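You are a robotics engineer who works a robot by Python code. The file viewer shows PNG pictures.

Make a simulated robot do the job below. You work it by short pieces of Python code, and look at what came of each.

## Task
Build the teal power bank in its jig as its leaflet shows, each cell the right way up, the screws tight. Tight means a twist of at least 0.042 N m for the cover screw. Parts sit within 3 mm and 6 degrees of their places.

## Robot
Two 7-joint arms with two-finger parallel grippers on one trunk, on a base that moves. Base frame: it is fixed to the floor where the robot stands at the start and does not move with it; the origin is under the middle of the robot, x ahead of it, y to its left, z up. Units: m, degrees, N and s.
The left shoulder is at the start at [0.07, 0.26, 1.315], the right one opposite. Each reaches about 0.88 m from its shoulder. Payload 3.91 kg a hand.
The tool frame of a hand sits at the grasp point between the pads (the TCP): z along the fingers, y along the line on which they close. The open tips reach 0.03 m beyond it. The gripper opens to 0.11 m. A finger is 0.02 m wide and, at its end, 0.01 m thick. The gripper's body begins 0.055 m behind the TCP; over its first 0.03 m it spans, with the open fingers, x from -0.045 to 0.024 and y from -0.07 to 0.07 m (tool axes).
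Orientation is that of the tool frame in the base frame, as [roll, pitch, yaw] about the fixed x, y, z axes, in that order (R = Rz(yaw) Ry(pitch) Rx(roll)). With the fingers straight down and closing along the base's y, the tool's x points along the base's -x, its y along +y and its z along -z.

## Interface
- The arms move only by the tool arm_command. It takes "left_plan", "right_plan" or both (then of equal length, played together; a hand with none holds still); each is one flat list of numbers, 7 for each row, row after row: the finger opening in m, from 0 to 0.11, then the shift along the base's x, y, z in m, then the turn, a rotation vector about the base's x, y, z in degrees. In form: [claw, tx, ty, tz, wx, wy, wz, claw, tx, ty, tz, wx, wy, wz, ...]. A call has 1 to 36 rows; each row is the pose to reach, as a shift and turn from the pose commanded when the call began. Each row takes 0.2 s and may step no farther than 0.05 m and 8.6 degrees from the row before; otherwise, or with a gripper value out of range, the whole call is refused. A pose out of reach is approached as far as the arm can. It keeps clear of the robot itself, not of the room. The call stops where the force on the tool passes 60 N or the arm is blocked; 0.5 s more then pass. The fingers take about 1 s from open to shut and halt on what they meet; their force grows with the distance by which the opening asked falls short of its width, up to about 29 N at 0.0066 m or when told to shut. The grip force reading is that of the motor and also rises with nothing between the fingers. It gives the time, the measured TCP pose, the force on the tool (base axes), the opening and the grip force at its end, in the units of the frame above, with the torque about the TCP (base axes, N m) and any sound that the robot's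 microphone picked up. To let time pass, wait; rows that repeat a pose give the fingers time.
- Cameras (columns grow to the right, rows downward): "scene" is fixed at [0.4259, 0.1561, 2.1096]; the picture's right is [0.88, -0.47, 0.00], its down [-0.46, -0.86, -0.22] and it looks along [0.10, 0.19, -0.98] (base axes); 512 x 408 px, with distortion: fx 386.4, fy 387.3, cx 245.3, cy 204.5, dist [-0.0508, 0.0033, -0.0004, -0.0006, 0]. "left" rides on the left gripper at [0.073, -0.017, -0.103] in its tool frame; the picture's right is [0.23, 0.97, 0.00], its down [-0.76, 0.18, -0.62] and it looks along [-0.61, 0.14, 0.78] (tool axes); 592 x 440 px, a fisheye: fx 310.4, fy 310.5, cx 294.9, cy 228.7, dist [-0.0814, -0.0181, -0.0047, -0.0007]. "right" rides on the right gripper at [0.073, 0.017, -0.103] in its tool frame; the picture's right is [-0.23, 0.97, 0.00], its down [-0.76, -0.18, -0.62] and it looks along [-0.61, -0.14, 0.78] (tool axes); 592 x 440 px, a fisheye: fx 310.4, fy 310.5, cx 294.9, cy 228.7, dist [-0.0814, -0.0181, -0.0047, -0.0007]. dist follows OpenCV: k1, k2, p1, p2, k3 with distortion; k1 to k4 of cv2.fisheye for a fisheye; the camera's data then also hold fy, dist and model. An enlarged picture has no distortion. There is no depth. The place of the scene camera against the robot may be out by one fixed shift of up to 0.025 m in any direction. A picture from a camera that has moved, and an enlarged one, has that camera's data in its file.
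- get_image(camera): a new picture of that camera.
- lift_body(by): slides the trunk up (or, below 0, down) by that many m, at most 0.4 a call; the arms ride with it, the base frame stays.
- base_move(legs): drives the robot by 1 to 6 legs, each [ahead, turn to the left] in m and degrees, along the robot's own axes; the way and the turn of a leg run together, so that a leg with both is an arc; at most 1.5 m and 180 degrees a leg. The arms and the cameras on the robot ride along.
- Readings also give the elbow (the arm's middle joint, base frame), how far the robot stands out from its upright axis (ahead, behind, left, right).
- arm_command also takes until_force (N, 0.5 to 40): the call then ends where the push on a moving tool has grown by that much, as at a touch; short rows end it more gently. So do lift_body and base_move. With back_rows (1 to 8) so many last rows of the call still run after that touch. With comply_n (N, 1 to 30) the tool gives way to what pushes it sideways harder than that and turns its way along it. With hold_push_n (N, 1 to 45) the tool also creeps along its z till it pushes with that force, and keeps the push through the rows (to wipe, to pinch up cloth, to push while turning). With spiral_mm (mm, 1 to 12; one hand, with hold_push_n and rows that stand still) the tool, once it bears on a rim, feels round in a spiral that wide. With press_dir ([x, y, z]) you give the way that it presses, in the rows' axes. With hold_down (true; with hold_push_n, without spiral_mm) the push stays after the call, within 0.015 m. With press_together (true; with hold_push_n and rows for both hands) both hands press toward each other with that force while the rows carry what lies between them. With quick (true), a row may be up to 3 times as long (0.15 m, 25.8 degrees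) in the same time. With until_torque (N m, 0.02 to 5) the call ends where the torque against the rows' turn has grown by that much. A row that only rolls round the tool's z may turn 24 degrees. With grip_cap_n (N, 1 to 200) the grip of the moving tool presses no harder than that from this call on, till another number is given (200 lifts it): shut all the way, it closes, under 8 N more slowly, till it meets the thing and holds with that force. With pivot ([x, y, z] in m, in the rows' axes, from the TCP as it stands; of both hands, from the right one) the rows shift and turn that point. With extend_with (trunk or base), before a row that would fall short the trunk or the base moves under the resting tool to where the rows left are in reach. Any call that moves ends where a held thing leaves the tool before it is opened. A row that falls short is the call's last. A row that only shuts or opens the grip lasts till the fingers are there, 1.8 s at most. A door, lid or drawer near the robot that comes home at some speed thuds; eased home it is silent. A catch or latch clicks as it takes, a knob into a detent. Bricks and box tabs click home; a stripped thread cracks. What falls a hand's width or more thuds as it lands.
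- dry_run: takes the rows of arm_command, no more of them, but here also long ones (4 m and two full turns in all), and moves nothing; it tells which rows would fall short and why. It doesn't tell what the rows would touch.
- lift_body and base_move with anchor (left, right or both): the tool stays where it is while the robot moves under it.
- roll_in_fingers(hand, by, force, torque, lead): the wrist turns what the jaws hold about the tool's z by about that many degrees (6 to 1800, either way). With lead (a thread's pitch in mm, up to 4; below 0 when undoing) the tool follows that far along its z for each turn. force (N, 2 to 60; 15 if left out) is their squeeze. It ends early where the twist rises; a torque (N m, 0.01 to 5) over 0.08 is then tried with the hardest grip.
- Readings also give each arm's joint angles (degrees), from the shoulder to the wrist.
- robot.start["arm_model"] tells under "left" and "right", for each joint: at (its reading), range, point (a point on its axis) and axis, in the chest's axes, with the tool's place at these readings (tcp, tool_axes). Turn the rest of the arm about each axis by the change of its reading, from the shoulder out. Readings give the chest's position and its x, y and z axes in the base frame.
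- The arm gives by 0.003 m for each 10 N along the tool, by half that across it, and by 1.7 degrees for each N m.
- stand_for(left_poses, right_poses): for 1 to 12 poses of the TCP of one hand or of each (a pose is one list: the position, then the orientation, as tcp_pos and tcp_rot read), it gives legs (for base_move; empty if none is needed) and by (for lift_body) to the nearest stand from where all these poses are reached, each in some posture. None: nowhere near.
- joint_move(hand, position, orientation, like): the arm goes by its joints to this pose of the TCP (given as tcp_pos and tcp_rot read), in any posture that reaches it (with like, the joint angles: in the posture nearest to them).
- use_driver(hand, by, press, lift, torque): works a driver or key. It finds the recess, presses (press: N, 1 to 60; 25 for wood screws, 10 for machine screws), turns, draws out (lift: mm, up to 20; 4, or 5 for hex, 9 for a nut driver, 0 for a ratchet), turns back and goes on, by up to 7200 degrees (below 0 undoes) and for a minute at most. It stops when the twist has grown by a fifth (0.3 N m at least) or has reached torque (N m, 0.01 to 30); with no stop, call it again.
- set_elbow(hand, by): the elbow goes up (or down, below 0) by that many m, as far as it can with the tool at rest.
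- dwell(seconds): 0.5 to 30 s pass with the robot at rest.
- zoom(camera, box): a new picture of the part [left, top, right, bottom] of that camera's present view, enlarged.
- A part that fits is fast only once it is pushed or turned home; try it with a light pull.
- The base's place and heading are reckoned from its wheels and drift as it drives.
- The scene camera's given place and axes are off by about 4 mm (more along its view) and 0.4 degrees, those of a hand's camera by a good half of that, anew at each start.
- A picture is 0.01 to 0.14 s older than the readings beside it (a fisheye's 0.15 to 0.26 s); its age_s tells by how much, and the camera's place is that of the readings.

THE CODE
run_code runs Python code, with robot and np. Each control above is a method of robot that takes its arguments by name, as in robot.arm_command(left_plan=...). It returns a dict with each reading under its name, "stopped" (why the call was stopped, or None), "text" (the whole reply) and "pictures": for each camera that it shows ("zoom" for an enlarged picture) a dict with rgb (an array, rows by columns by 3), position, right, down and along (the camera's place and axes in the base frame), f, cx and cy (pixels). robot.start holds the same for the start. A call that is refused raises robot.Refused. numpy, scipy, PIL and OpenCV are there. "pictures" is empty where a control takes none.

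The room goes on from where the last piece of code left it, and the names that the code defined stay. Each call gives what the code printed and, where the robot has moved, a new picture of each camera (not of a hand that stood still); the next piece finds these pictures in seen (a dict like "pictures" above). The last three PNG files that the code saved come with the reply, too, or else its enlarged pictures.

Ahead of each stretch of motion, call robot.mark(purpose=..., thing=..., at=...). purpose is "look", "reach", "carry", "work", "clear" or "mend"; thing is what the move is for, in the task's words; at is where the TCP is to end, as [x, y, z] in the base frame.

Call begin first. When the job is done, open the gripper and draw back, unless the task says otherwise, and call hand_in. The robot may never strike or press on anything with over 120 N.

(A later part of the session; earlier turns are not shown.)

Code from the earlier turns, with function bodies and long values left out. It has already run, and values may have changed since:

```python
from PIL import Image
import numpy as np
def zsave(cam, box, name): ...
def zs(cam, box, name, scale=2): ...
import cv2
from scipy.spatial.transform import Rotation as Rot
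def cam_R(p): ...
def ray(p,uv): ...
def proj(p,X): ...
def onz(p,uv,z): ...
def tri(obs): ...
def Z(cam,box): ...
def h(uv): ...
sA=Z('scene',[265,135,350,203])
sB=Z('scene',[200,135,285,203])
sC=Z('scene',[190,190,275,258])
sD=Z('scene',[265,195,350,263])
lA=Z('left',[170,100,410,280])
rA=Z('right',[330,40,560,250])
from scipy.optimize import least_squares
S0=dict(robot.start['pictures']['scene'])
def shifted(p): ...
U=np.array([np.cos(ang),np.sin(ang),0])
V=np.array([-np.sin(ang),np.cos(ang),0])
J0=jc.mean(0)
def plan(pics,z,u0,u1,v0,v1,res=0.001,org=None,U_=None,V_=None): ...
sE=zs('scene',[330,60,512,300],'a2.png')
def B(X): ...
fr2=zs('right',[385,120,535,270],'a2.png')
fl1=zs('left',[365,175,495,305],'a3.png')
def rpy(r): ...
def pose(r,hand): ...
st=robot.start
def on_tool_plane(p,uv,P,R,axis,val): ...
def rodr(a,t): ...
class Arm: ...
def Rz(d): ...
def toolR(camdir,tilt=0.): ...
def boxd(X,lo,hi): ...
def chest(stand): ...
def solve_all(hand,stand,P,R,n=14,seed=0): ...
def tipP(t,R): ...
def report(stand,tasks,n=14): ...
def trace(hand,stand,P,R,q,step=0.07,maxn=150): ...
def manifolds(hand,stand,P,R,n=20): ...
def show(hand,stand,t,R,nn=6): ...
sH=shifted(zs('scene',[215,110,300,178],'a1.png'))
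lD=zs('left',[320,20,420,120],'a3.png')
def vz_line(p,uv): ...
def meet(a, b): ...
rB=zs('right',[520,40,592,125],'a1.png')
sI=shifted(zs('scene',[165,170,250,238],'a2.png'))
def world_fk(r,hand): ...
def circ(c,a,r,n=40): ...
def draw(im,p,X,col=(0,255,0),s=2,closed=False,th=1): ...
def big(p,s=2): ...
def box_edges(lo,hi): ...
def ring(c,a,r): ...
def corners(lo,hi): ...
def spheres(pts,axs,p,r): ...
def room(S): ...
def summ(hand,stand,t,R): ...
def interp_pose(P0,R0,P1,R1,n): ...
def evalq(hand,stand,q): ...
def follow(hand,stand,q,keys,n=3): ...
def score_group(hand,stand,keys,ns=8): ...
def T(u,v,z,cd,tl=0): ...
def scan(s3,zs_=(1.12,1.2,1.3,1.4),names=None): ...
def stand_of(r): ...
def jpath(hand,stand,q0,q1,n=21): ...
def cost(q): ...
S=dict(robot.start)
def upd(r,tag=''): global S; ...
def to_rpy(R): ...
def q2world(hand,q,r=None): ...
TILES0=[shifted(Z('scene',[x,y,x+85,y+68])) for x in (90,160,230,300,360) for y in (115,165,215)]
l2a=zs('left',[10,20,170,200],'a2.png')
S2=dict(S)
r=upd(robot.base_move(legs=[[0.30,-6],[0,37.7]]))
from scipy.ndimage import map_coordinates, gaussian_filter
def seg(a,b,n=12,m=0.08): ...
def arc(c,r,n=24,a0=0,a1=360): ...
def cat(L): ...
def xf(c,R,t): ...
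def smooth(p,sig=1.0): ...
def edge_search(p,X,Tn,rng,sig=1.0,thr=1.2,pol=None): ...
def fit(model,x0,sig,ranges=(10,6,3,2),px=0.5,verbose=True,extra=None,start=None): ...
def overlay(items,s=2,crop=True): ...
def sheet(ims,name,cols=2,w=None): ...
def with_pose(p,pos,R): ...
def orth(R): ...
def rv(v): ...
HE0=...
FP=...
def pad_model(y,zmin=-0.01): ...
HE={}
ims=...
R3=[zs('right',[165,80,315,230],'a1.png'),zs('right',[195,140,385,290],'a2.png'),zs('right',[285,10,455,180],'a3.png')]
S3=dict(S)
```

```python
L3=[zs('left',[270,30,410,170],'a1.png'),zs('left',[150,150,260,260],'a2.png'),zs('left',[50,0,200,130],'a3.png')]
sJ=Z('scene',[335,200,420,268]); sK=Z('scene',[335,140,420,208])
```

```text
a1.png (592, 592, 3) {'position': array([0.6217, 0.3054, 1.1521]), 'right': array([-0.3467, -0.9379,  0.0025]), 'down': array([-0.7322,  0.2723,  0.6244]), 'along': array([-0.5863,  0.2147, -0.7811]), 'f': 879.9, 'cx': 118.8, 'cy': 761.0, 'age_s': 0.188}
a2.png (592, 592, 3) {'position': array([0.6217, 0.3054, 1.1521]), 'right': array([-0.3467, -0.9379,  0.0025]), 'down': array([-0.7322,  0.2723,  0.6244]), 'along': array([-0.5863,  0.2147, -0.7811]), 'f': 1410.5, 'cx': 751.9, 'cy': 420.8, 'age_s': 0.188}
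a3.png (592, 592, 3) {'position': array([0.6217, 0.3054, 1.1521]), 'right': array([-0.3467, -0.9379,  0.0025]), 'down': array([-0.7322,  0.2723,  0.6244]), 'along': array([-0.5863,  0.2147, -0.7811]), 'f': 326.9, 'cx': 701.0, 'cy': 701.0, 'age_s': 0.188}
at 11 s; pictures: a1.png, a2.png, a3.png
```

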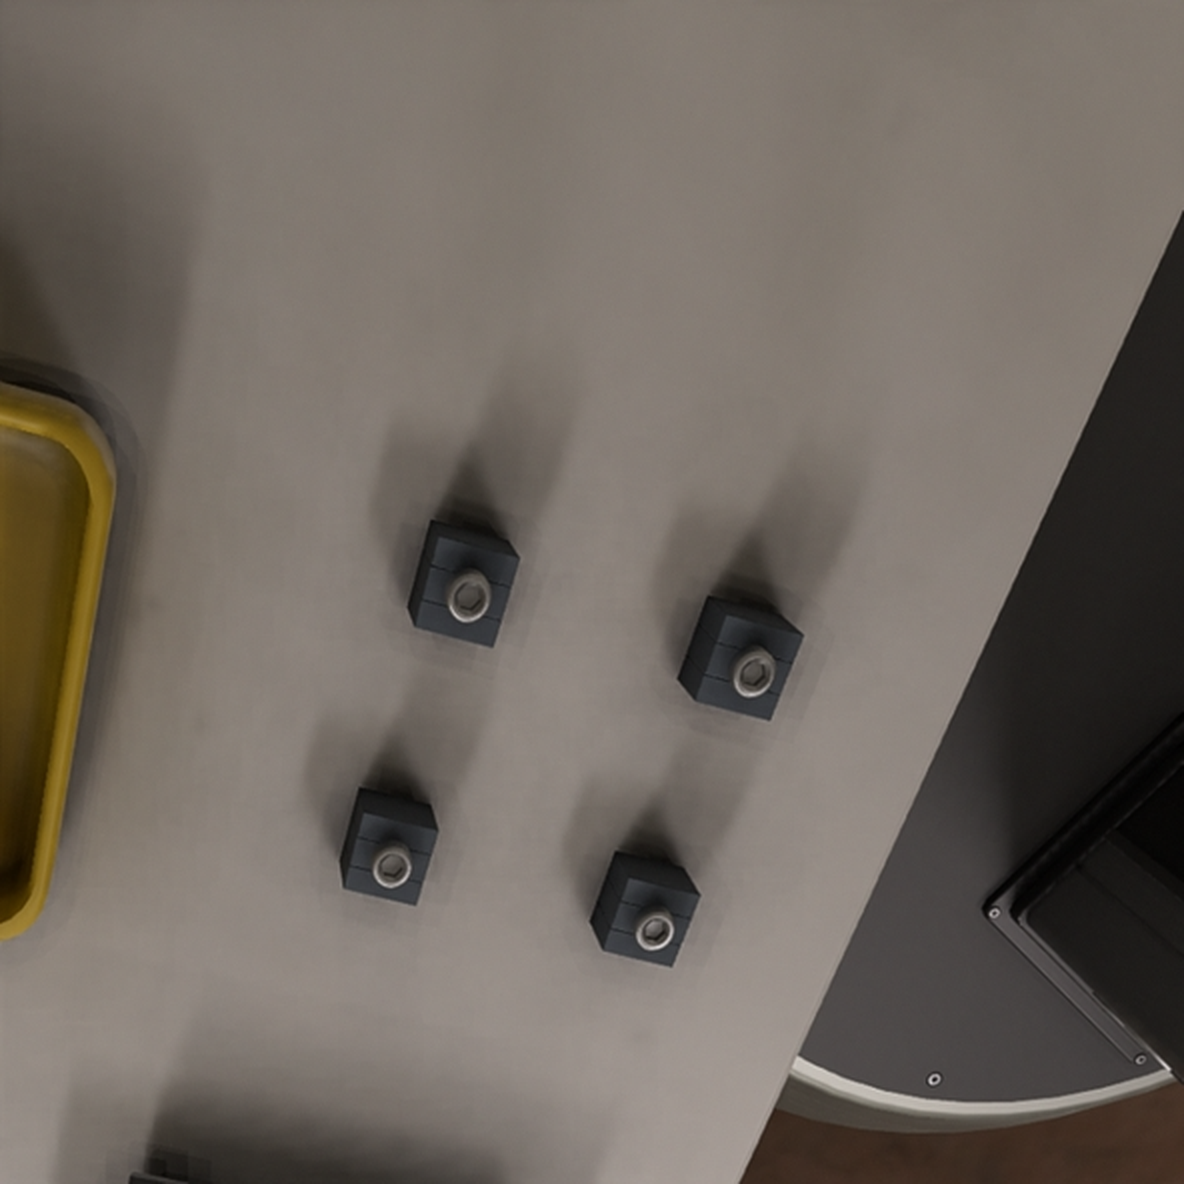

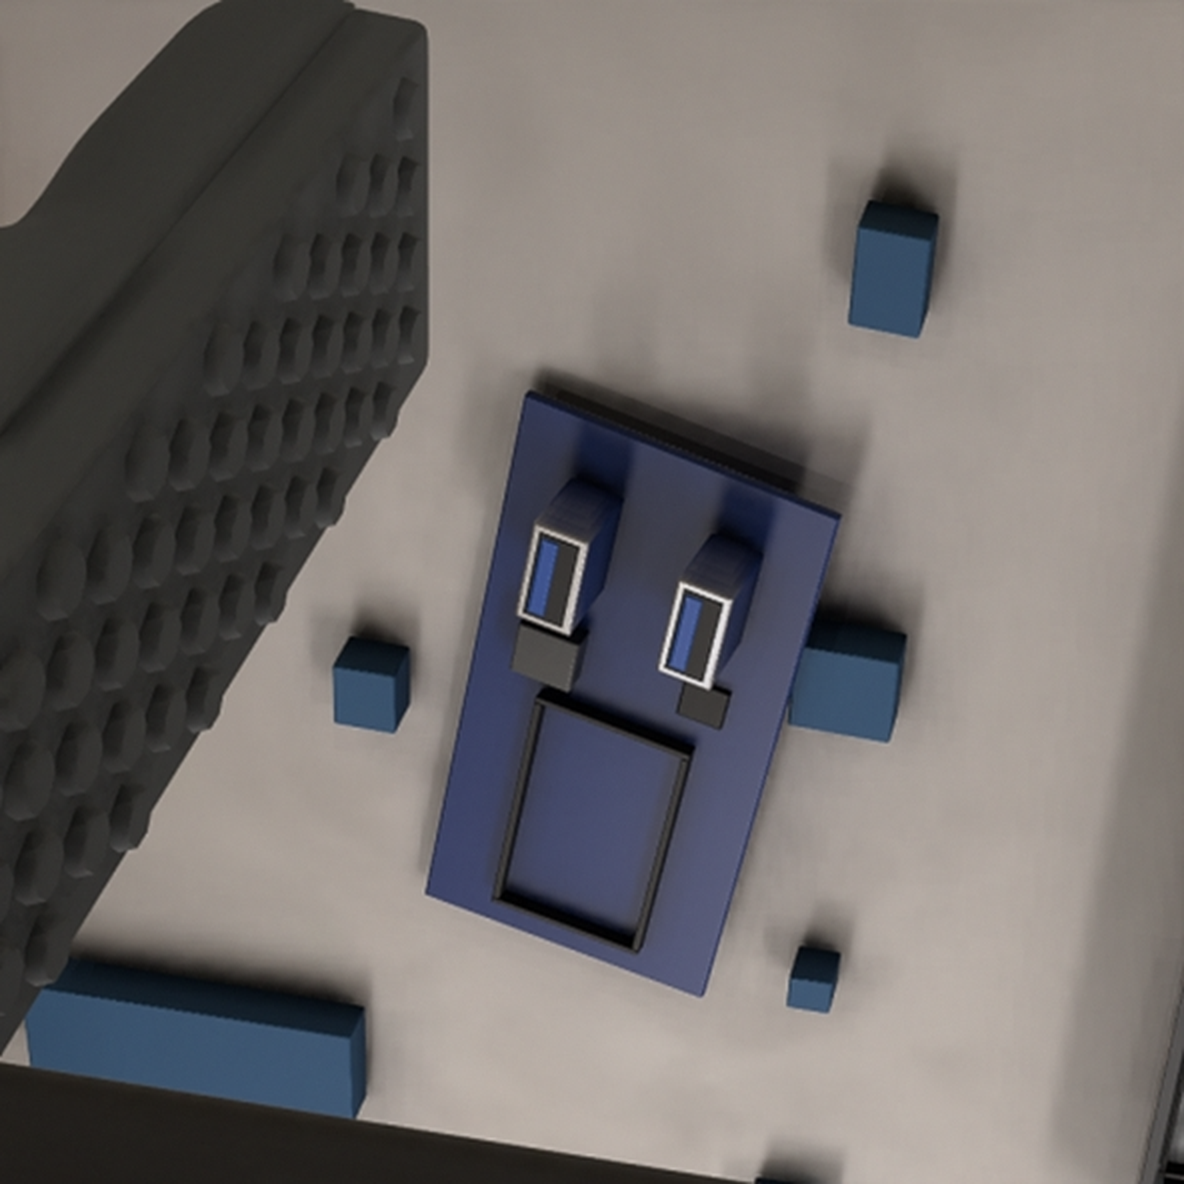

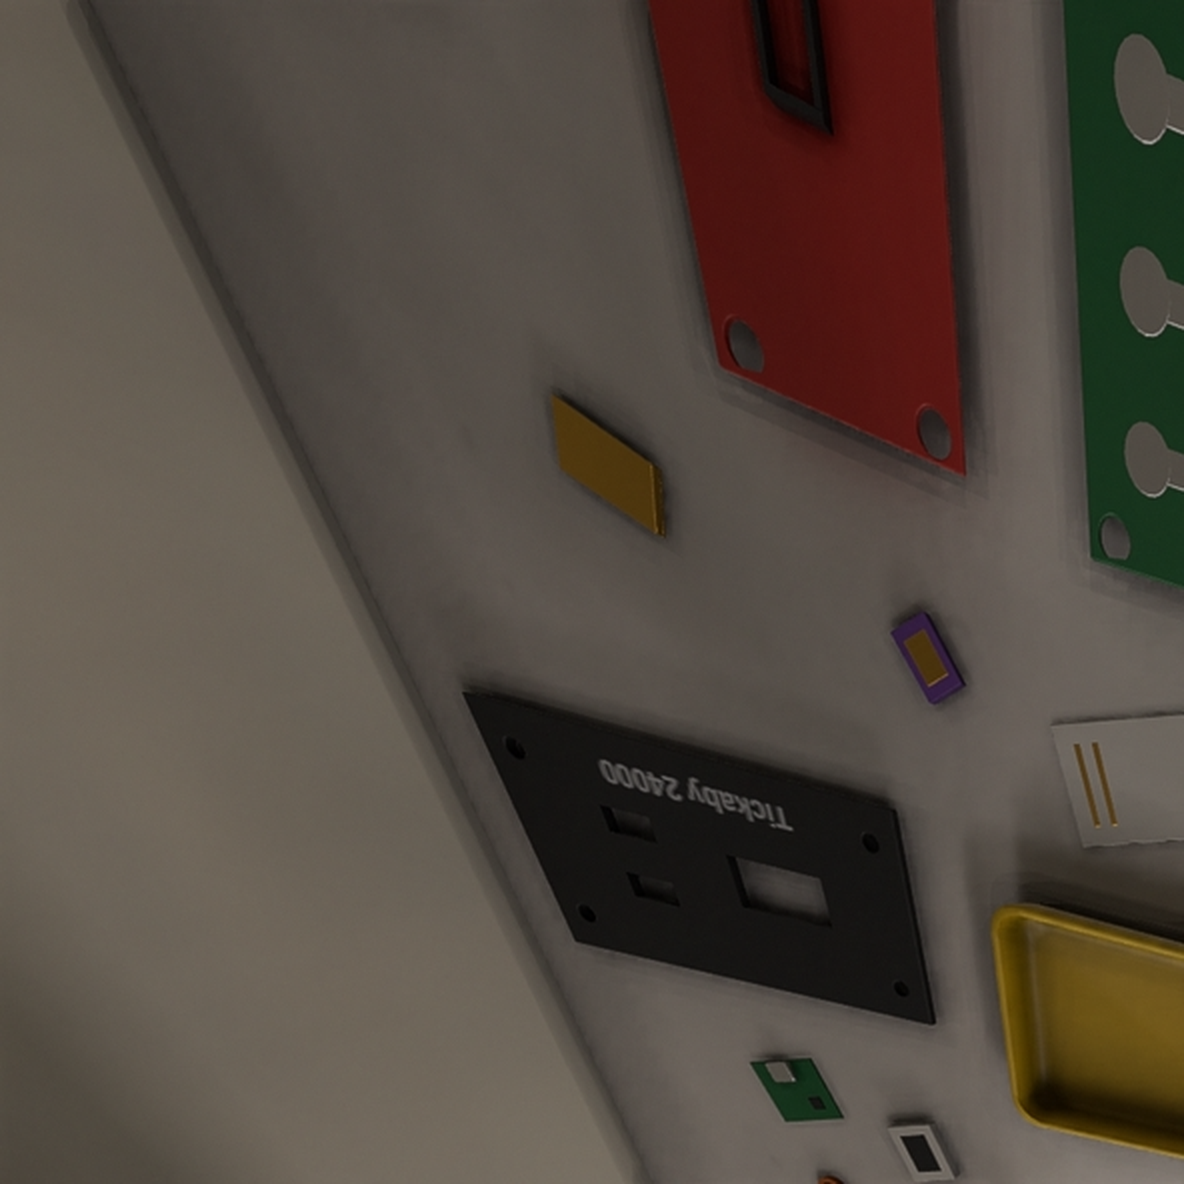

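```python
RB=np.array([U,V,[0,0,1.]])   # base -> bench rotation
O_B=np.array([J0[0],J0[1],0.])
def b_pose(P,R): return RB@(np.array(P)-O_B),RB@R
def w_pose(P,R): return RB.T@np.array(P)+O_B,RB.T@R
def tcp_est(r,hand,pic=None):
    P,R=pose(r,hand); p,Rq=q2world(hand,r[hand+'_joint angles'],r); Ps=[P,p]; Rs=[R,Rq]
    if pic is not None:
        Rc=cam_R(pic)@HE0[hand][1].T; Ps.append(pic['position']-Rc@HE0[hand][0]); Rs.append(Rc)
    return b_pose(np.mean(Ps,0),orth(np.mean(Rs,0)))
def cam_of(hand,P,R): return P+R@HE[hand][0],R@HE[hand][1]
views={'s':b_pose(S0['position'],cam_R(S0)),
 'l1':cam_of('left',*tcp_est(st,'left',lA)),'r1':cam_of('right',*tcp_est(st,'right',rA)),'l2':cam_of('left',*tcp_est(S2,'left',l2a)),
 'r3':cam_of('right',*tcp_est(S3,'right',R3[0])),'l3':cam_of('left',*tcp_est(S3,'left',L3[0]))}
OB=[]
def ob(view,p,**k):
    for n,uv in k.items(): OB.append((view,p,n,h(uv)))
ob('s',sD,tabR=(480,367),tabF=(457,711),gFL=(284,127),gFR=(667,157))
ob('s',sA,rRL=(351,390),rRR=(722,447),rFL=(329,538),rFR=(705,597),gRL=(292,695),gRR=(673,722),purple=(178,484),dRL=(503,173),dRR=(620,170),dFL=(507,232),dFR=(623,229))
ob('s',sJ,cR0=(186,398),cR1=(377,416),cR2=(567,436),cR3=(758,454),cF0=(180,607),cF1=(372,625),cF2=(562,644),cF3=(755,662),pFL=(813,246),pFR=(982,251),shFL=(58,76),shFR=(527,128),bFL=(646,333),bFR=(884,340))
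ob('s',sK,pRL=(790,568),pRR=(957,572),hRL=(221,116),hFL=(226,263),hFR=(600,275),shRL=(73,550),shRR=(538,603),bRL=(627,619))
ob('s',sC,sRL=(642,483),sRR=(789,497),sFL=(624,650),sFR=(774,664))
ob('s',sB,kFL=(633,360),kFR=(789,373))
ob('s',sI,uRR=(604,263),uFR=(568,393))
ob('r3',R3[0],cF0=(786,346),cF1=(592,514),cF2=(417,665),cF3=(258,803),cR0=(977,577),cR1=(787,723),cR2=(614,856),cR3=(457,977))
ob('r3',R3[1],pFL=(230,701),pFR=(122,787),pRL=(520,919),hFL=(1066,749),hRL=(1142,829),hFR=(793,911),shRL=(1088,537),shRR=(673,768),shFR=(516,611),gFR=(1074,108),gRR=(1162,238),bFL=(287,475),bFR=(144,596),bRL=(575,718))
ob('r3',R3[2],tabF=(287,486),tabR=(438,759),sFR=(878,24),sRR=(931,228),sRL=(1101,90),gFL=(684,800),gRL=(733,904),rFL=(758,1011),rFR=(494,1156),purple=(879,966),kFR=(1048,940),kRR=(1112,1144))
ob('l2',l2a,tabF=(574,385),sFR=(878,953),sRR=(797,986),sFL=(935,1036),sRL=(859,1066),gFL=(430,815),gRL=(364,858),gFR=(28,403),rFL=(276,879),rRL=(206,910),purple=(392,984),kFR=(461,1098),kFL=(545,1163))
ob('l1',lA,rRL=(540,775),rFL=(466,709),rRR=(366,893),rFR=(292,836),kFL=(791,560),kFR=(704,630),kRL=(954,724),kRR=(868,783),sRL=(328,52),sRR=(245,154),sFR=(118,32),purple=(566,659),gFL=(302,556),gRL=(392,629),gFR=(144,718),gRR=(233,779),dFL=(558,891),dRL=(586,910),dRR=(543,949),dFR=(514,931))
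ob('l1',lD,uFL=(634,353),uRL=(712,572),uRR=(311,864),uFR=(215,681))
ob('r1',fr2,sFR=(870,131),sRR=(979,189),sRL=(1114,44),gFL=(884,563),gRL=(973,600),gRR=(734,809),rFL=(1040,651),rRL=(1111,691),rRR=(856,876),purple=(1164,559),dFL=(1098,806),dRL=(1131,813),dRR=(1061,871))
ob('r1',rB,uFL=(1153,648),uRL=(1157,719),uRR=(868,950),sRL=(489,1097),sFL=(425,1061))
ob('l3',L3[0],sRR=(469,597),sFR=(755,675),sRL=(392,866),sFL=(655,930))
ob('l3',L3[1],uRR=(526,398),uFR=(840,520),uFL=(703,997),uRL=(426,892))
ob('l3',L3[2],rRL=(745,346),rFL=(934,434),gRL=(1114,538),purple=(927,659),kRR=(514,748),kFR=(871,843),kFL=(902,990),kRL=(587,913))
names=sorted({o[2] for o in OB}); names=[n for n in names if len({o[0] for o in OB if o[2]==n})>1]; OB=[o for o in OB if o[2] in names]
vn=list(views)
X0={n:tri([(with_pose(o[1],*views[o[0]]),o[3]) for o in OB if o[2]==n])[0] for n in names}
def unpack(x):
    vs={}; Rd=Rz(x[2]); td=np.array([x[0],x[1],0])
    for i,v in enumerate(vn):
        d=x[3+6*i:9+6*i]; P,R=views[v]; P=P+d[:3]; R=rv(d[3:])@R
        if v in ('s','l1','r1','l2'): P=Rd@P+td; R=Rd@R
        vs[v]=(P,R)
    return vs,dict(zip(names,x[3+6*len(vn):].reshape(-1,3)))
sg=np.r_[0.01,0.01,1.0,np.concatenate([[0.015]*3+[0.5]*3 if v=='s' else [0.001]*3+[0.15]*3 for v in vn])]
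def rs(x):
    vs,X=unpack(x)
    e=np.concatenate([(proj(with_pose(o[1],*vs[o[0]]),X[o[2]])[0]-o[3])/0.5 for o in OB]); e=np.sign(e)*np.sqrt(2*(np.sqrt(1+e*e)-1))
    return np.r_[e,x[:len(sg)]/sg]
x0=np.r_[np.zeros(len(sg)),np.concatenate([X0[n] for n in names])]
so=least_squares(rs,x0,x_scale=np.r_[sg,np.full(3*len(names),0.003)],max_nfev=30)
VS,XP=unpack(so.x); print(so.x[:3]); print(so.x[3:len(sg)].reshape(-1,6))
er=[np.linalg.norm(proj(with_pose(o[1],*VS[o[0]]),XP[o[2]])[0]-o[3]) for o in OB]; print(np.median(er),[(OB[i][0],OB[i][2],round(er[i],1)) for i in np.argsort(er)[-6:]])
for n in names: print(n,(XP[n]*1000).round(1))
```

```text
[ 0.0031 -0.0003 -0.1648]
[[-0.0043 -0.0011  0.0067  0.0151 -0.2027  0.1947]
 [-0.0011 -0.0007  0.0004  0.0264  0.1027  0.0434]
 [ 0.0005  0.0009  0.0003  0.0449 -0.021  -0.0794]
 [ 0.0007 -0.0002 -0.0009  0.0001 -0.0173 -0.1883]
 [-0.0003 -0.0004  0.     -0.1109  0.0163  0.0195]
 [ 0.0003  0.0004  0.0001  0.0009 -0.0095  0.0231]]
0.2760688694748128 [('l2', 'purple', np.float64(0.9)), ('r3', 'shRR', np.float64(0.9)), ('l1', 'uFR', np.float64(1.0)), ('r1', 'uFL', np.float64(1.1)), ('r3', 'rFL', np.float64(1.2)), ('r1', 'uRR', np.float64(1.8))]
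bFL [281.7  67.9 854. ]
bFR [350.3  73.7 847.7]
bRL [277.  192.4 847.6]
cF0 [135.6 -30.4 928.8]
cF1 [189.7 -28.4 913.8]
cF2 [238.7 -28.7 915.1]
cF3 [289.5 -28.5 913.6]
cR0 [140.1  27.1 912. ]
cR1 [190.2  27.  912.2]
cR2 [239.5  26.3 913.8]
cR3 [290.5  26.8 911.8]
dFL [ -4.1 294.9 858.2]
dFR [ 28.9 299.3 857.3]
dRL [ -6.1 312.4 858.1]
dRR [ 26.8 316.6 858.2]
gFL [-54.5 110.  856.7]
gFR [ 51.8 111.7 856.3]
gRL [-55.2 153.9 857.1]
gRR [ 50.9 156.  856.1]
hFL [152.4 278.7 873.3]
hFR [258.8 285.6 872.7]
hRL [149.7 322.9 873.3]
kFL [-186.4  239.3  854. ]
kFR [-142.1  239.8  853.9]
kRL [-186.9  345.9  853.3]
kRR [-142.9  344.9  855. ]
pFL [294.7  78.5 936.6]
pFR [338.7  81.4 936.6]
pRL [287.6 184.2 936.8]
purple [-91.2 213.7 849.9]
rFL [-48.2 199.6 857. ]
rFR [ 58.1 193.  856.4]
rRL [-45.2 243.8 856.9]
rRR [ 60.3 237.1 857. ]
sFL [-196.1  -32.8  864.8]
sFR [-156.   -32.8  865.5]
sRL [-195.8   12.4  865.4]
sRR [-155.8   12.3  865.6]
shFR [221.1 103.9 932.4]
shRL [ 98.7 172.  932.3]
shRR [222.9 169.9 930.8]
tabF [  4.4 -45.  850. ]
tabR [  4.6  49.1 850.5]
uFL [-390.2  106.8  858.1]
uFR [-307.7   94.9  858.1]
uRL [-385.2  145.9  852. ]
uRR [-302.4  133.8  852.7]
at 11 s; pictures: none, as the robot has not moved
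```

```python
ZT=0.847
def SP(p): smooth(p); return with_pose(p,*VS['s'])
def VP(p,v): smooth(p); return with_pose(p,*VS[v])
def rect(a,b,z,n=14,m=0.08,sides='FRBL'):
    c={'F':([-a,-b,z],[a,-b,z]),'R':([a,-b,z],[a,b,z]),'B':([a,b,z],[-a,b,z]),'L':([-a,b,z],[-a,-b,z])}
    return cat([seg(*c[s],n=n,m=m) for s in sides])
def holes(a,b,r,z,n=12): return cat([arc([sx*a,sy*b,z],r,n) for sx in (-1,1) for sy in (-1,1)])
def place(c,x): return xf(c,Rz(x[3]),np.array(x[:3]))
# shelf again
def vz(p,uv):
    d=ray(p,uv); return p['position'][1],p['position'][2],float(np.mean(d[:,1]/d[:,2]))
print('shelf lower',meet(vz(SP(sH),h([[444,336],[672,355]])),vz(VP(fl1,'l1'),h([[605,550],[1184,232]]))),'upper',meet(vz(SP(sH),h([[250,293],[560,317]])),vz(VP(fl1,'l1'),h([[650,623],[1184,335]]))))
print('wall',onz(SP(sE),h([[885,340],[878,177]]),1.11),onz(SP(sE),h([[728,728]]),ZT), 'back',onz(VP(L3[2],'l3'),h([[90,5],[400,640],[635,1170]]),ZT))
ims=[]
# jig: brackets (top faces) and plate
def brackets(a,b,t,l,z):
    L=[]
    for sx in (-1,1):
        for sy in (-1,1):
            L+=[seg([sx*a,sy*(b-l),z],[sx*a,sy*b,z],5,0.15),seg([sx*(a-l),sy*b,z],[sx*a,sy*b,z],5,0.15),
                seg([sx*(a+t),sy*(b-l),z],[sx*(a+t),sy*(b+t),z],5,0.15),seg([sx*(a-l),sy*(b+t),z],[sx*(a+t),sy*(b+t),z],5,0.15)]
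    return cat(L)
pj=[SP(sD),VP(R3[2],'r3'),VP(l2a,'l2')]
for p in pj: ims.append(cv2.resize(plan([p],0.855,-0.08,0.09,-0.06,0.06,0.0002,org=np.zeros(3),U_=np.array([1,0,0.]),V_=np.array([0,1,0.])),None,fx=1,fy=1))
ims.append(plan([VP(R3[2],'r3')],0.851,-0.08,0.09,-0.06,0.06,0.0002,org=np.zeros(3),U_=np.array([1,0,0.]),V_=np.array([0,1,0.])))
sheet(ims,'a1.png')
```

```text
shelf lower (np.float64(0.2336214566444262), np.float64(1.1032636753621328)) upper (np.float64(0.2349737909418966), np.float64(1.1154267480707158))
wall [[0.4384 0.2334 1.11  ]
 [0.4382 0.379  1.11  ]] [[ 0.4338 -0.0704  0.847 ]] back [[-0.0289  0.3743  0.847 ]
 [-0.124   0.3727  0.847 ]
 [-0.2933  0.3807  0.847 ]]
at 11 s; pictures: a1.png
```

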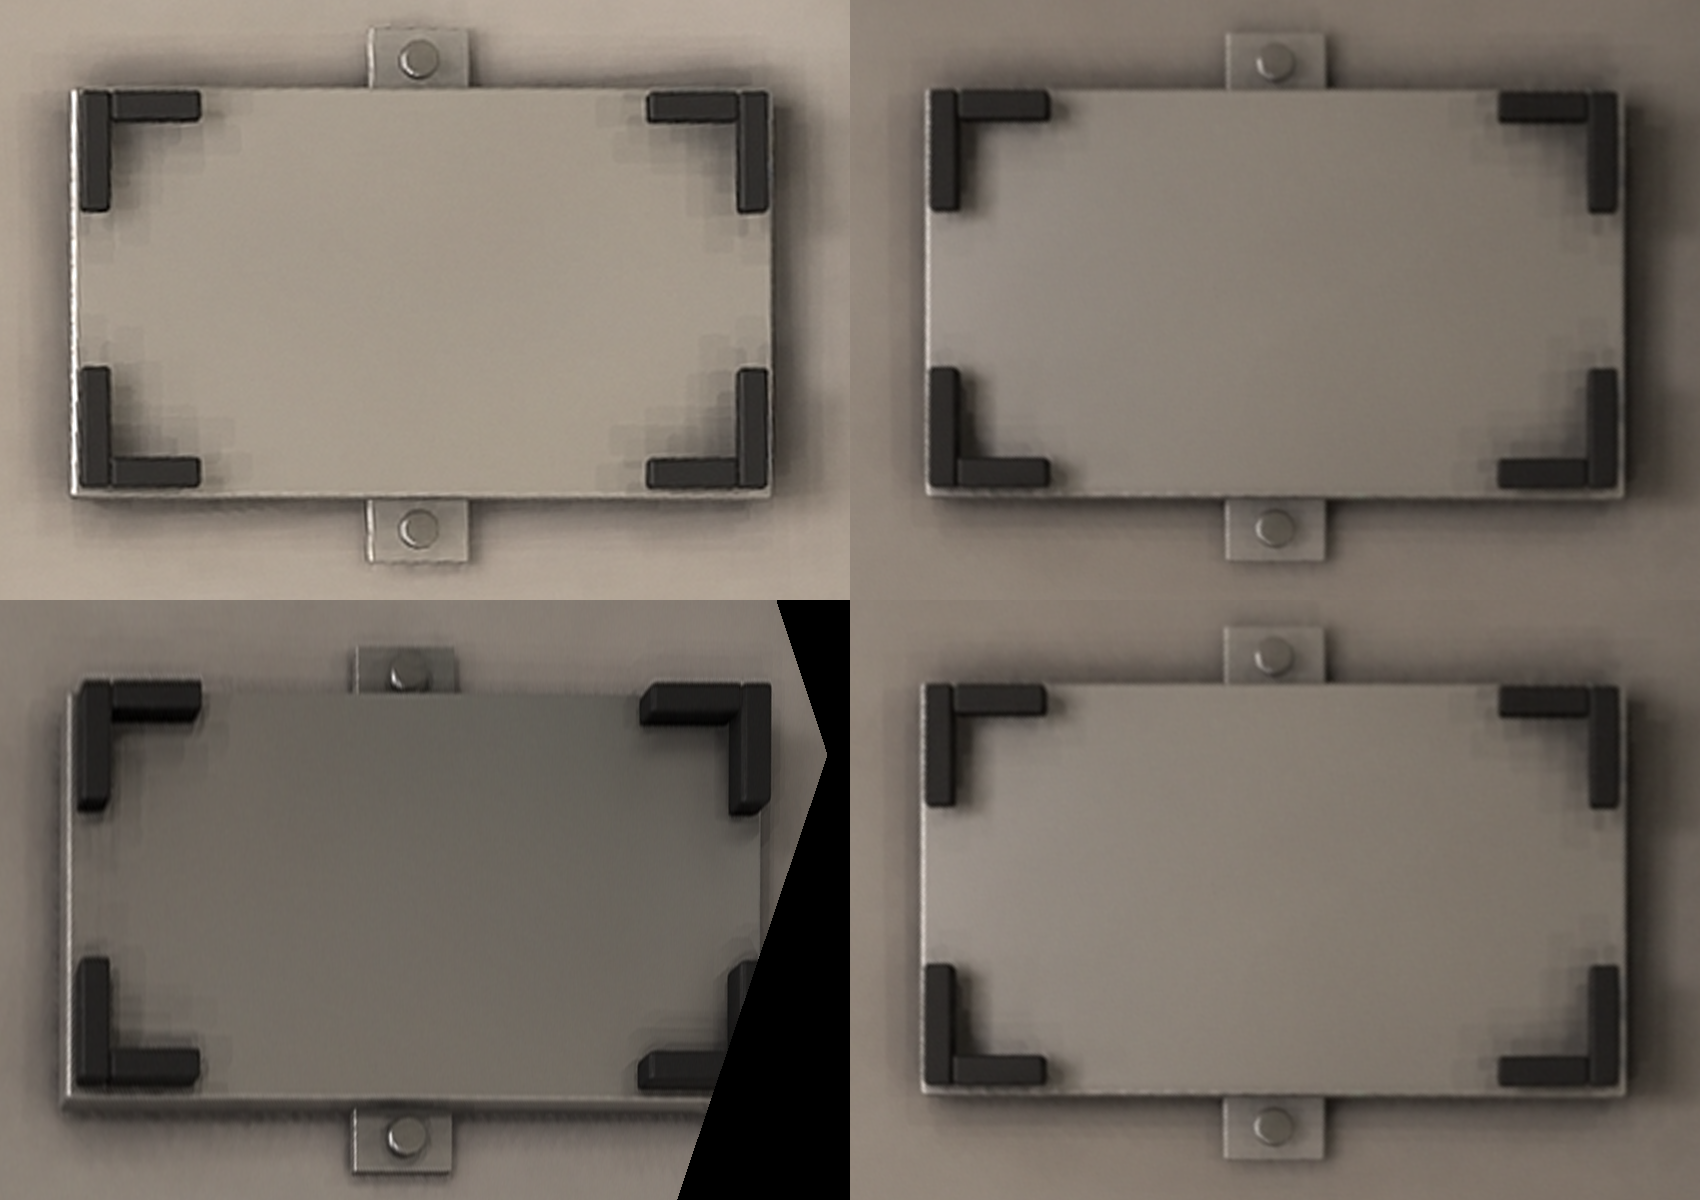

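```python
def room(S_):
    X=S_[:,:3]; r=S_[:,3]
    leaf=np.where(X[:,2]>1.115,(0.234+(X[:,2]-1.115)*0.35-X[:,1])*0.94,1.)
    d={'wall':0.432-X[:,0],'back':0.376-X[:,1],'bench':boxd(X,[-2,-0.073,0],[0.43,0.39,ZT]),'shelf':boxd(X,[-2,0.232,1.102],[0.44,0.39,1.116]),'leaf':leaf}
    return {k:float((v-r).min()) for k,v in d.items()}
def loc(p,R,t): return (np.array(p['position'])-t)@R
def plate_sil(c,a,b,th,n=14,m=0.06,sides='FRBL',ctr=(0,0)):
    """top face at z=0, bottom at -th; c camera in the object's frame"""
    cx,cy=ctr; near={'F':c[1]<cy-b,'B':c[1]>cy+b,'L':c[0]<cx-a,'R':c[0]>cx+a}
    X,Tn=cat([rect(a,b,-th if near[s] else 0,n,m,s) for s in sides]); return X+[cx,cy,0],Tn
def hole_sil(c,x,y,r,th,n=7,half=65):
    a=np.degrees(np.arctan2(c[1]-y,c[0]-x))
    return cat([arc([x,y,0],r,n,a-half,a+half),arc([x,y,-th],r,n,a+180-half,a+180+half)])
def cyl_sil(c,x,y,r,z0,z1,n=10):
    d=np.array([c[0]-x,c[1]-y]); D=np.linalg.norm(d); a=np.arctan2(d[1],d[0]); b=np.arccos(min(1,r/D))
    return cat([seg([x+r*np.cos(a+s*b),y+r*np.sin(a+s*b),z0],[x+r*np.cos(a+s*b),y+r*np.sin(a+s*b),z1],n,0.0) for s in (1,-1)])
def cyl_far(c,x,y,r,z,n=8,half=70):
    a=np.degrees(np.arctan2(c[1]-y,c[0]-x))+180; return arc([x,y,z],r,n,a-half,a+half)
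Q4=[(-1,-1),(1,-1),(1,1),(-1,1)]
def freeze(f):
    return f
def tile_for(X):
    best=None
    for t in TILES0:
        p=SP(t); uv=proj(p,X); m=min(uv[:,0].min(),uv[:,1].min(),512-uv[:,0].max(),410-uv[:,1].max())
        if best is None or m>best[0]: best=(m,p)
    return best[1]
def crop_overlay(items,s=3,pad=25):
    out=[]
    for m in items:
        uv=proj(m[0],m[1][0]); H,W=m[0]['rgb'].shape[:2]; im=overlay([m],s)[0]
        lo=np.clip(uv.min(0)-pad,0,[W-10,H-10]).astype(int)*s; hi=np.clip(uv.max(0)+pad,10,[W,H]).astype(int)*s
        c=im[lo[1]:hi[1],lo[0]:hi[0]]; k=600/max(c.shape[:2]); c=cv2.resize(c,None,fx=k,fy=k,interpolation=cv2.INTER_AREA)
        o=np.zeros((600,600,3),np.uint8); o[:c.shape[0],:c.shape[1]]=c[:600,:600]; out.append(o)
    return out
ims=[]
def board_model(pics):
    def model(x):
        R=Rz(x[3]); t=x[:3]; out=[]
        for p in pics:
            c=loc(p,R,t); out.append((p,xf(cat([plate_sil(c,x[4],x[5],0.0016)]+[hole_sil(c,sx*x[6],sy*x[7],x[8],0.0016) for sx,sy in Q4]),R,t)))
        return out
    return model
m=board_model([SP(sA),VP(lA,'l1'),VP(L3[2],'l3'),VP(fr2,'r1')])
xr,sd=fit(m,[0.0063,0.2184,0.857,-3.6,0.058,0.028,0.053,0.022,0.004],[0.002,0.002,0.002,1,0.002,0.002,0.001,0.001,0.001],ranges=(5,3,2,2)); print('red',xr*1000,sd*1000); ims+=crop_overlay(m(xr))[:2]
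m=board_model([SP(sD),SP(sA),VP(lA,'l1'),VP(R3[2],'r3'),VP(l2a,'l2')])
xg,sd=fit(m,[-0.0018,0.1329,0.8565,1.0,0.058,0.028,0.053,0.022,0.004],[0.002,0.002,0.002,1,0.002,0.002,0.001,0.001,0.001],ranges=(5,3,2,2)); print('green',xg*1000,sd*1000); ims+=crop_overlay(m(xg))[3:4]
def base_model(pics):
    def model(x):
        R=Rz(x[3]); t=x[:3]; out=[]
        for p in pics:
            c=loc(p,R,t); out.append((p,xf(cat([plate_sil(c,x[4],x[5],0.003,n=20)]+[cyl_sil(c,sx*x[6],sy*x[7],x[8],0.02,x[9]-0.005) for sx,sy in Q4]+[cyl_far(c,sx*x[6],sy*x[7],x[8],x[9]) for sx,sy in Q4]),R,t)))
        return out
    return model
m=base_model([SP(sJ),SP(sK),VP(R3[1],'r3')])
xb,sd=fit(m,[0.3132,0.1328,0.8505,93.8,0.062,0.033,0.053,0.022,0.003,0.086],[0.002,0.002,0.002,1,0.002,0.002,0.001,0.001,0.001,0.002],ranges=(5,3,2,2)); print('base',xb*1000,sd*1000); ims+=crop_overlay(m(xb))
sheet(ims,'a1.png',3)
```

```text
fit: 390/448 edges, median |res| 0.21 px, inliers 95%
red [    6.3621   218.3379   857.4579 -3587.5299    57.8175    28.7704    53.0501    21.9579     4.0455] [ 0.062   0.0843  0.1376 59.8019  0.0637  0.0685  0.0781  0.0654  0.0502]
fit: 430/560 edges, median |res| 0.19 px, inliers 96%
green [ -1.6457 132.8042 857.03   957.18    57.8785  28.8521  52.897   22.0239   4.0454] [ 0.0526  0.0668  0.1103 56.412   0.0603  0.0677  0.0695  0.0648  0.0472]
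fit: 303/576 edges, median |res| 0.13 px, inliers 88%
base [  313.0362   132.5985   848.8292 93691.6975    61.9951    32.9613    53.0837    21.9822     3.2053    86.8247] [ 0.2138  0.1548  0.4002 91.6736  0.0772  0.0765  0.0729  0.0866  0.0482  0.2535]
at 11 s; pictures: a1.png
```

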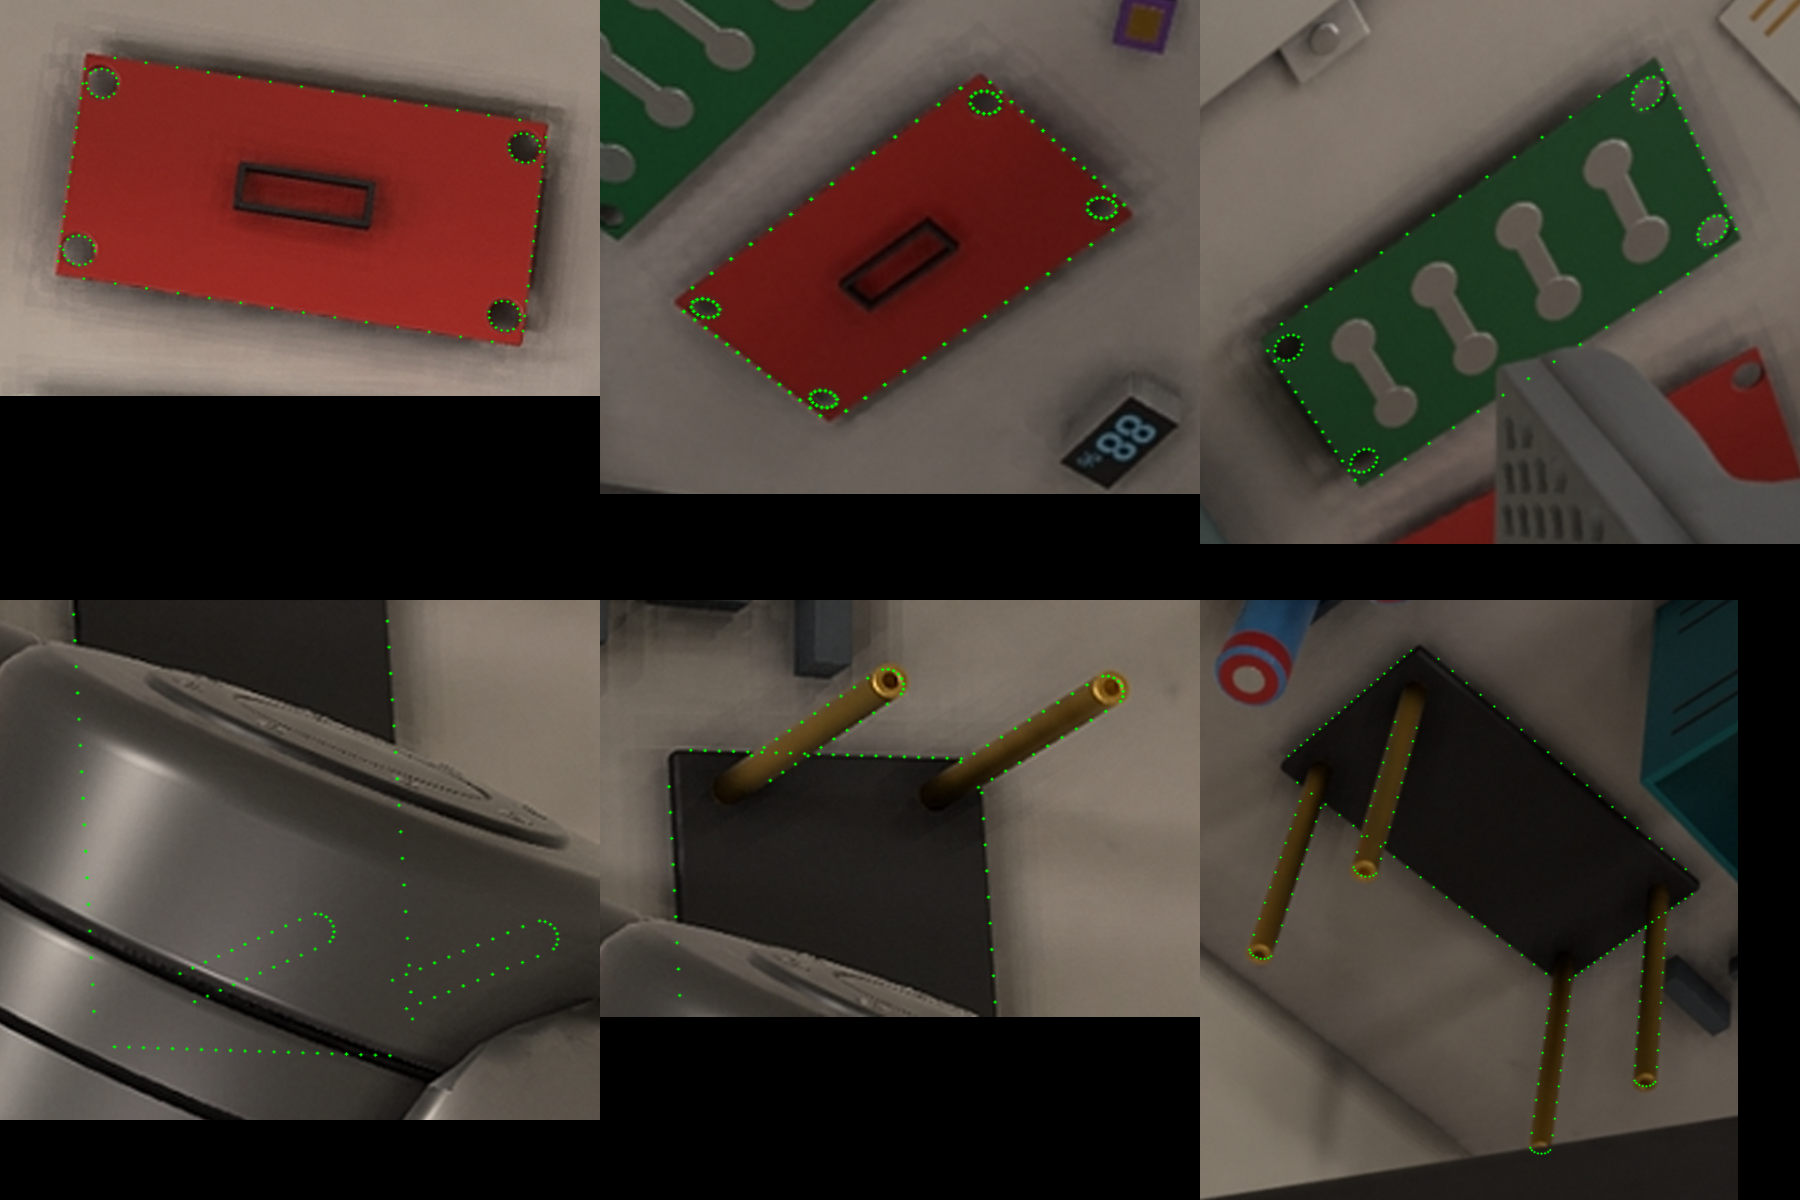

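```python
STD=stand_of(S); print(STD)
for z in (1.316,1.24):
  for cd in (93.7,273.7):
    print(z,cd); show('right',STD[:3]+(z,),[0.313,0.1327,0.8475],toolR(cd),5)
```

```text
(np.float64(-0.20048657879367526), np.float64(-0.3849362258561749), np.float64(64.79206370110042), np.float64(1.3164))
1.316 93.7
  branch 13
     [  69.    4.  -22.    2.  -48.  -61. -160.] mrg 0 clr 0.047 wall [ 0.23 -0.11  1.21]
     [  65.    5.  -17.   10.  -50.  -67. -158.] mrg 8 clr 0.044 wall [ 0.24 -0.12  1.19]
     [  62.    5.  -12.   18.  -49.  -73. -160.] mrg 12 clr 0.047 wall [ 0.24 -0.13  1.16]
     [  58.    5.   -7.   24.  -46.  -79. -164.] mrg 8 clr 0.054 wall [ 0.23 -0.14  1.14]
     [  55.    4.   -3.   29.  -40.  -83. -170.] mrg 2 clr 0.056 wall [ 0.23 -0.14  1.13]
  branch 34
     [ 51.   1.   0.  39. -20. -90. 170.] mrg 2 clr 0.056 wall [ 0.2  -0.15  1.1 ]
     [ 49.  -1.  -1.  42.   4. -91. 149.] mrg 22 clr 0.056 wall [ 0.19 -0.15  1.09]
     [ 52.  -4.  -2.  37.  27. -88. 128.] mrg 19 clr 0.054 shelf [ 0.17 -0.14  1.11]
     [ 58.  -7.   5.  24.  45. -79. 110.] mrg 16 clr 0.055 shelf [ 0.17 -0.11  1.14]
     [ 68.  -7.  20.   3.  49. -61. 105.] mrg 1 clr 0.056 wall [ 0.19 -0.09  1.2 ]
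  branch 3
     [  78.   -1. -147.   19.  -49.   45.  -74.] mrg 0 clr 0.056 wall [ 0.2  -0.09  1.21]
     [  78.   -1. -147.   19.  -49.   45.  -74.] mrg 0 clr 0.056 wall [ 0.2  -0.09  1.21]
     [  78.   -1. -147.   19.  -49.   45.  -74.] mrg 0 clr 0.056 wall [ 0.2  -0.09  1.21]
  branch 3
     [ 79.  -2. 147.  22.  47.  44.  18.] mrg 0 clr 0.053 wall [ 0.22 -0.1   1.22]
     [ 78.  -2. 147.  19.  49.  45.  19.] mrg 0 clr 0.051 wall [ 0.23 -0.11  1.21]
     [ 77.  -1. 147.  16.  50.  46.  21.] mrg 0 clr 0.049 wall [ 0.23 -0.11  1.2 ]
1.316 273.7
  branch 2
     [  78.   -1. -147.   19.  -49.   45.  106.] mrg 0 clr 0.056 wall [ 0.2  -0.09  1.21]
     [  78.   -1. -147.   19.  -49.   45.  106.] mrg 0 clr 0.056 wall [ 0.2  -0.09  1.21]
  branch 54
     [ 69.   4. -22.   3. -49. -61.  21.] mrg 1 clr 0.047 wall [ 0.23 -0.11  1.21]
     [ 55.   3.  -2.  31. -38. -85.   7.] mrg 26 clr 0.056 wall [ 0.22 -0.15  1.12]
     [ 49.  -1.  -1.  42.  -2. -91. -26.] mrg 22 clr 0.056 wall [ 0.19 -0.15  1.09]
     [ 54.  -5.  -1.  33.  35. -86. -60.] mrg 18 clr 0.054 shelf [ 0.17 -0.13  1.12]
     [ 69.  -7.  20.   3.  49. -61. -75.] mrg 1 clr 0.056 wall [ 0.19 -0.09  1.21]
1.24 93.7
  branch 23
     [  79.   -6. -140.    3.  -71.   47.  -97.] mrg 1 clr 0.056 wall [ 0.17 -0.08  1.15]
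     [  82.   -2. -128.   11.  -73.   35.  -98.] mrg 9 clr 0.056 wall [ 0.19 -0.08  1.17]
     [  86.    4. -126.   27.  -68.   30.  -89.] mrg 16 clr 0.056 wall [ 0.22 -0.09  1.2 ]
     [  89.    5. -134.   37.  -59.   34.  -78.] mrg 13 clr 0.056 wall [ 0.24 -0.1   1.21]
     [  93.    5. -146.   45.  -46.   39.  -65.] mrg 1 clr 0.054 shelf [ 0.24 -0.1   1.24]
  branch 49
     [ 77.  -8.  31.   3.  71. -56.  83.] mrg 1 clr 0.056 wall [ 0.19 -0.08  1.18]
     [ 65.  -8.   2.  23.  70. -85.  88.] mrg 14 clr 0.056 wall [ 0.17 -0.09  1.11]
     [  55.   -3.  -13.   43.   49. -102.  112.] mrg 13 clr 0.055 shelf [ 0.18 -0.13  1.05]
     [  50.   -1.   -5.   54.   14. -104.  142.] mrg 11 clr 0.055 shelf [ 0.19 -0.15  1.02]
     [  51.   -1.    6.   52.  -22. -104.  170.] mrg 2 clr 0.056 wall [ 0.19 -0.15  1.03]
  branch 23
     [ 93.  -8. 146.  45.  46.  39.  10.] mrg 1 clr 0.056 wall [ 0.19 -0.07  1.24]
     [ 90.  -8. 137.  38.  57.  35.  21.] mrg 10 clr 0.052 wall [ 0.19 -0.08  1.22]
     [ 86.  -7. 126.  27.  68.  30.  33.] mrg 16 clr 0.042 wall [ 0.21 -0.08  1.2 ]
     [ 83.  -2. 126.  13.  72.  32.  42.] mrg 11 clr 0.035 wall [ 0.23 -0.1   1.18]
     [ 80.   3. 140.   3.  71.  47.  42.] mrg 1 clr 0.025 wall [ 0.26 -0.12  1.15]
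  branch 27
     [  54.   -0.   11.   46.  -44. -103. -172.] mrg 0 clr 0.056 wall [ 0.21 -0.14  1.04]
     [  58.    2.   10.   37.  -59.  -99. -157.] mrg 15 clr 0.044 wall [ 0.22 -0.13  1.07]
     [  65.    5.   -1.   24.  -69.  -87. -144.] mrg 15 clr 0.030 wall [ 0.25 -0.13  1.11]
     [  70.    7.  -15.   15.  -72.  -73. -138.] mrg 12 clr 0.021 wall [ 0.25 -0.12  1.14]
     [  77.    5.  -32.    3.  -71.  -56. -138.] mrg 1 clr 0.022 wall [ 0.24 -0.1   1.18]
1.24 273.7
  branch 23
     [  79.   -6. -141.    2.  -71.   48.   83.] mrg 0 clr 0.056 wall [ 0.17 -0.08  1.15]
     [  82.   -2. -129.   10.  -73.   36.   82.] mrg 8 clr 0.056 wall [ 0.19 -0.08  1.17]
     [  86.    3. -125.   26.  -69.   29.   91.] mrg 15 clr 0.056 wall [ 0.22 -0.09  1.19]
     [  89.    5. -134.   36.  -60.   33.  101.] mrg 13 clr 0.056 wall [ 0.24 -0.1   1.21]
     [  93.    5. -145.   44.  -47.   38.  114.] mrg 2 clr 0.055 shelf [ 0.24 -0.1   1.23]
  branch 83
     [ 77.  -8.  32.   3.  71. -55. -97.] mrg 1 clr 0.056 wall [ 0.19 -0.08  1.18]
     [ 58.  -4. -12.  36.  59. -99. -78.] mrg 16 clr 0.056 wall [ 0.18 -0.11  1.07]
     [  50.   -1.   -1.   54.   -1. -104.  -27.] mrg 11 clr 0.056 wall [ 0.19 -0.15  1.02]
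     [  58.    2.   11.   38.  -58. -100.   22.] mrg 15 clr 0.046 wall [ 0.22 -0.14  1.06]
     [ 77.   5. -33.   2. -71. -54.  42.] mrg 0 clr 0.023 wall [ 0.24 -0.1   1.18]
at 11 s; pictures: none, as the robot has not moved
```

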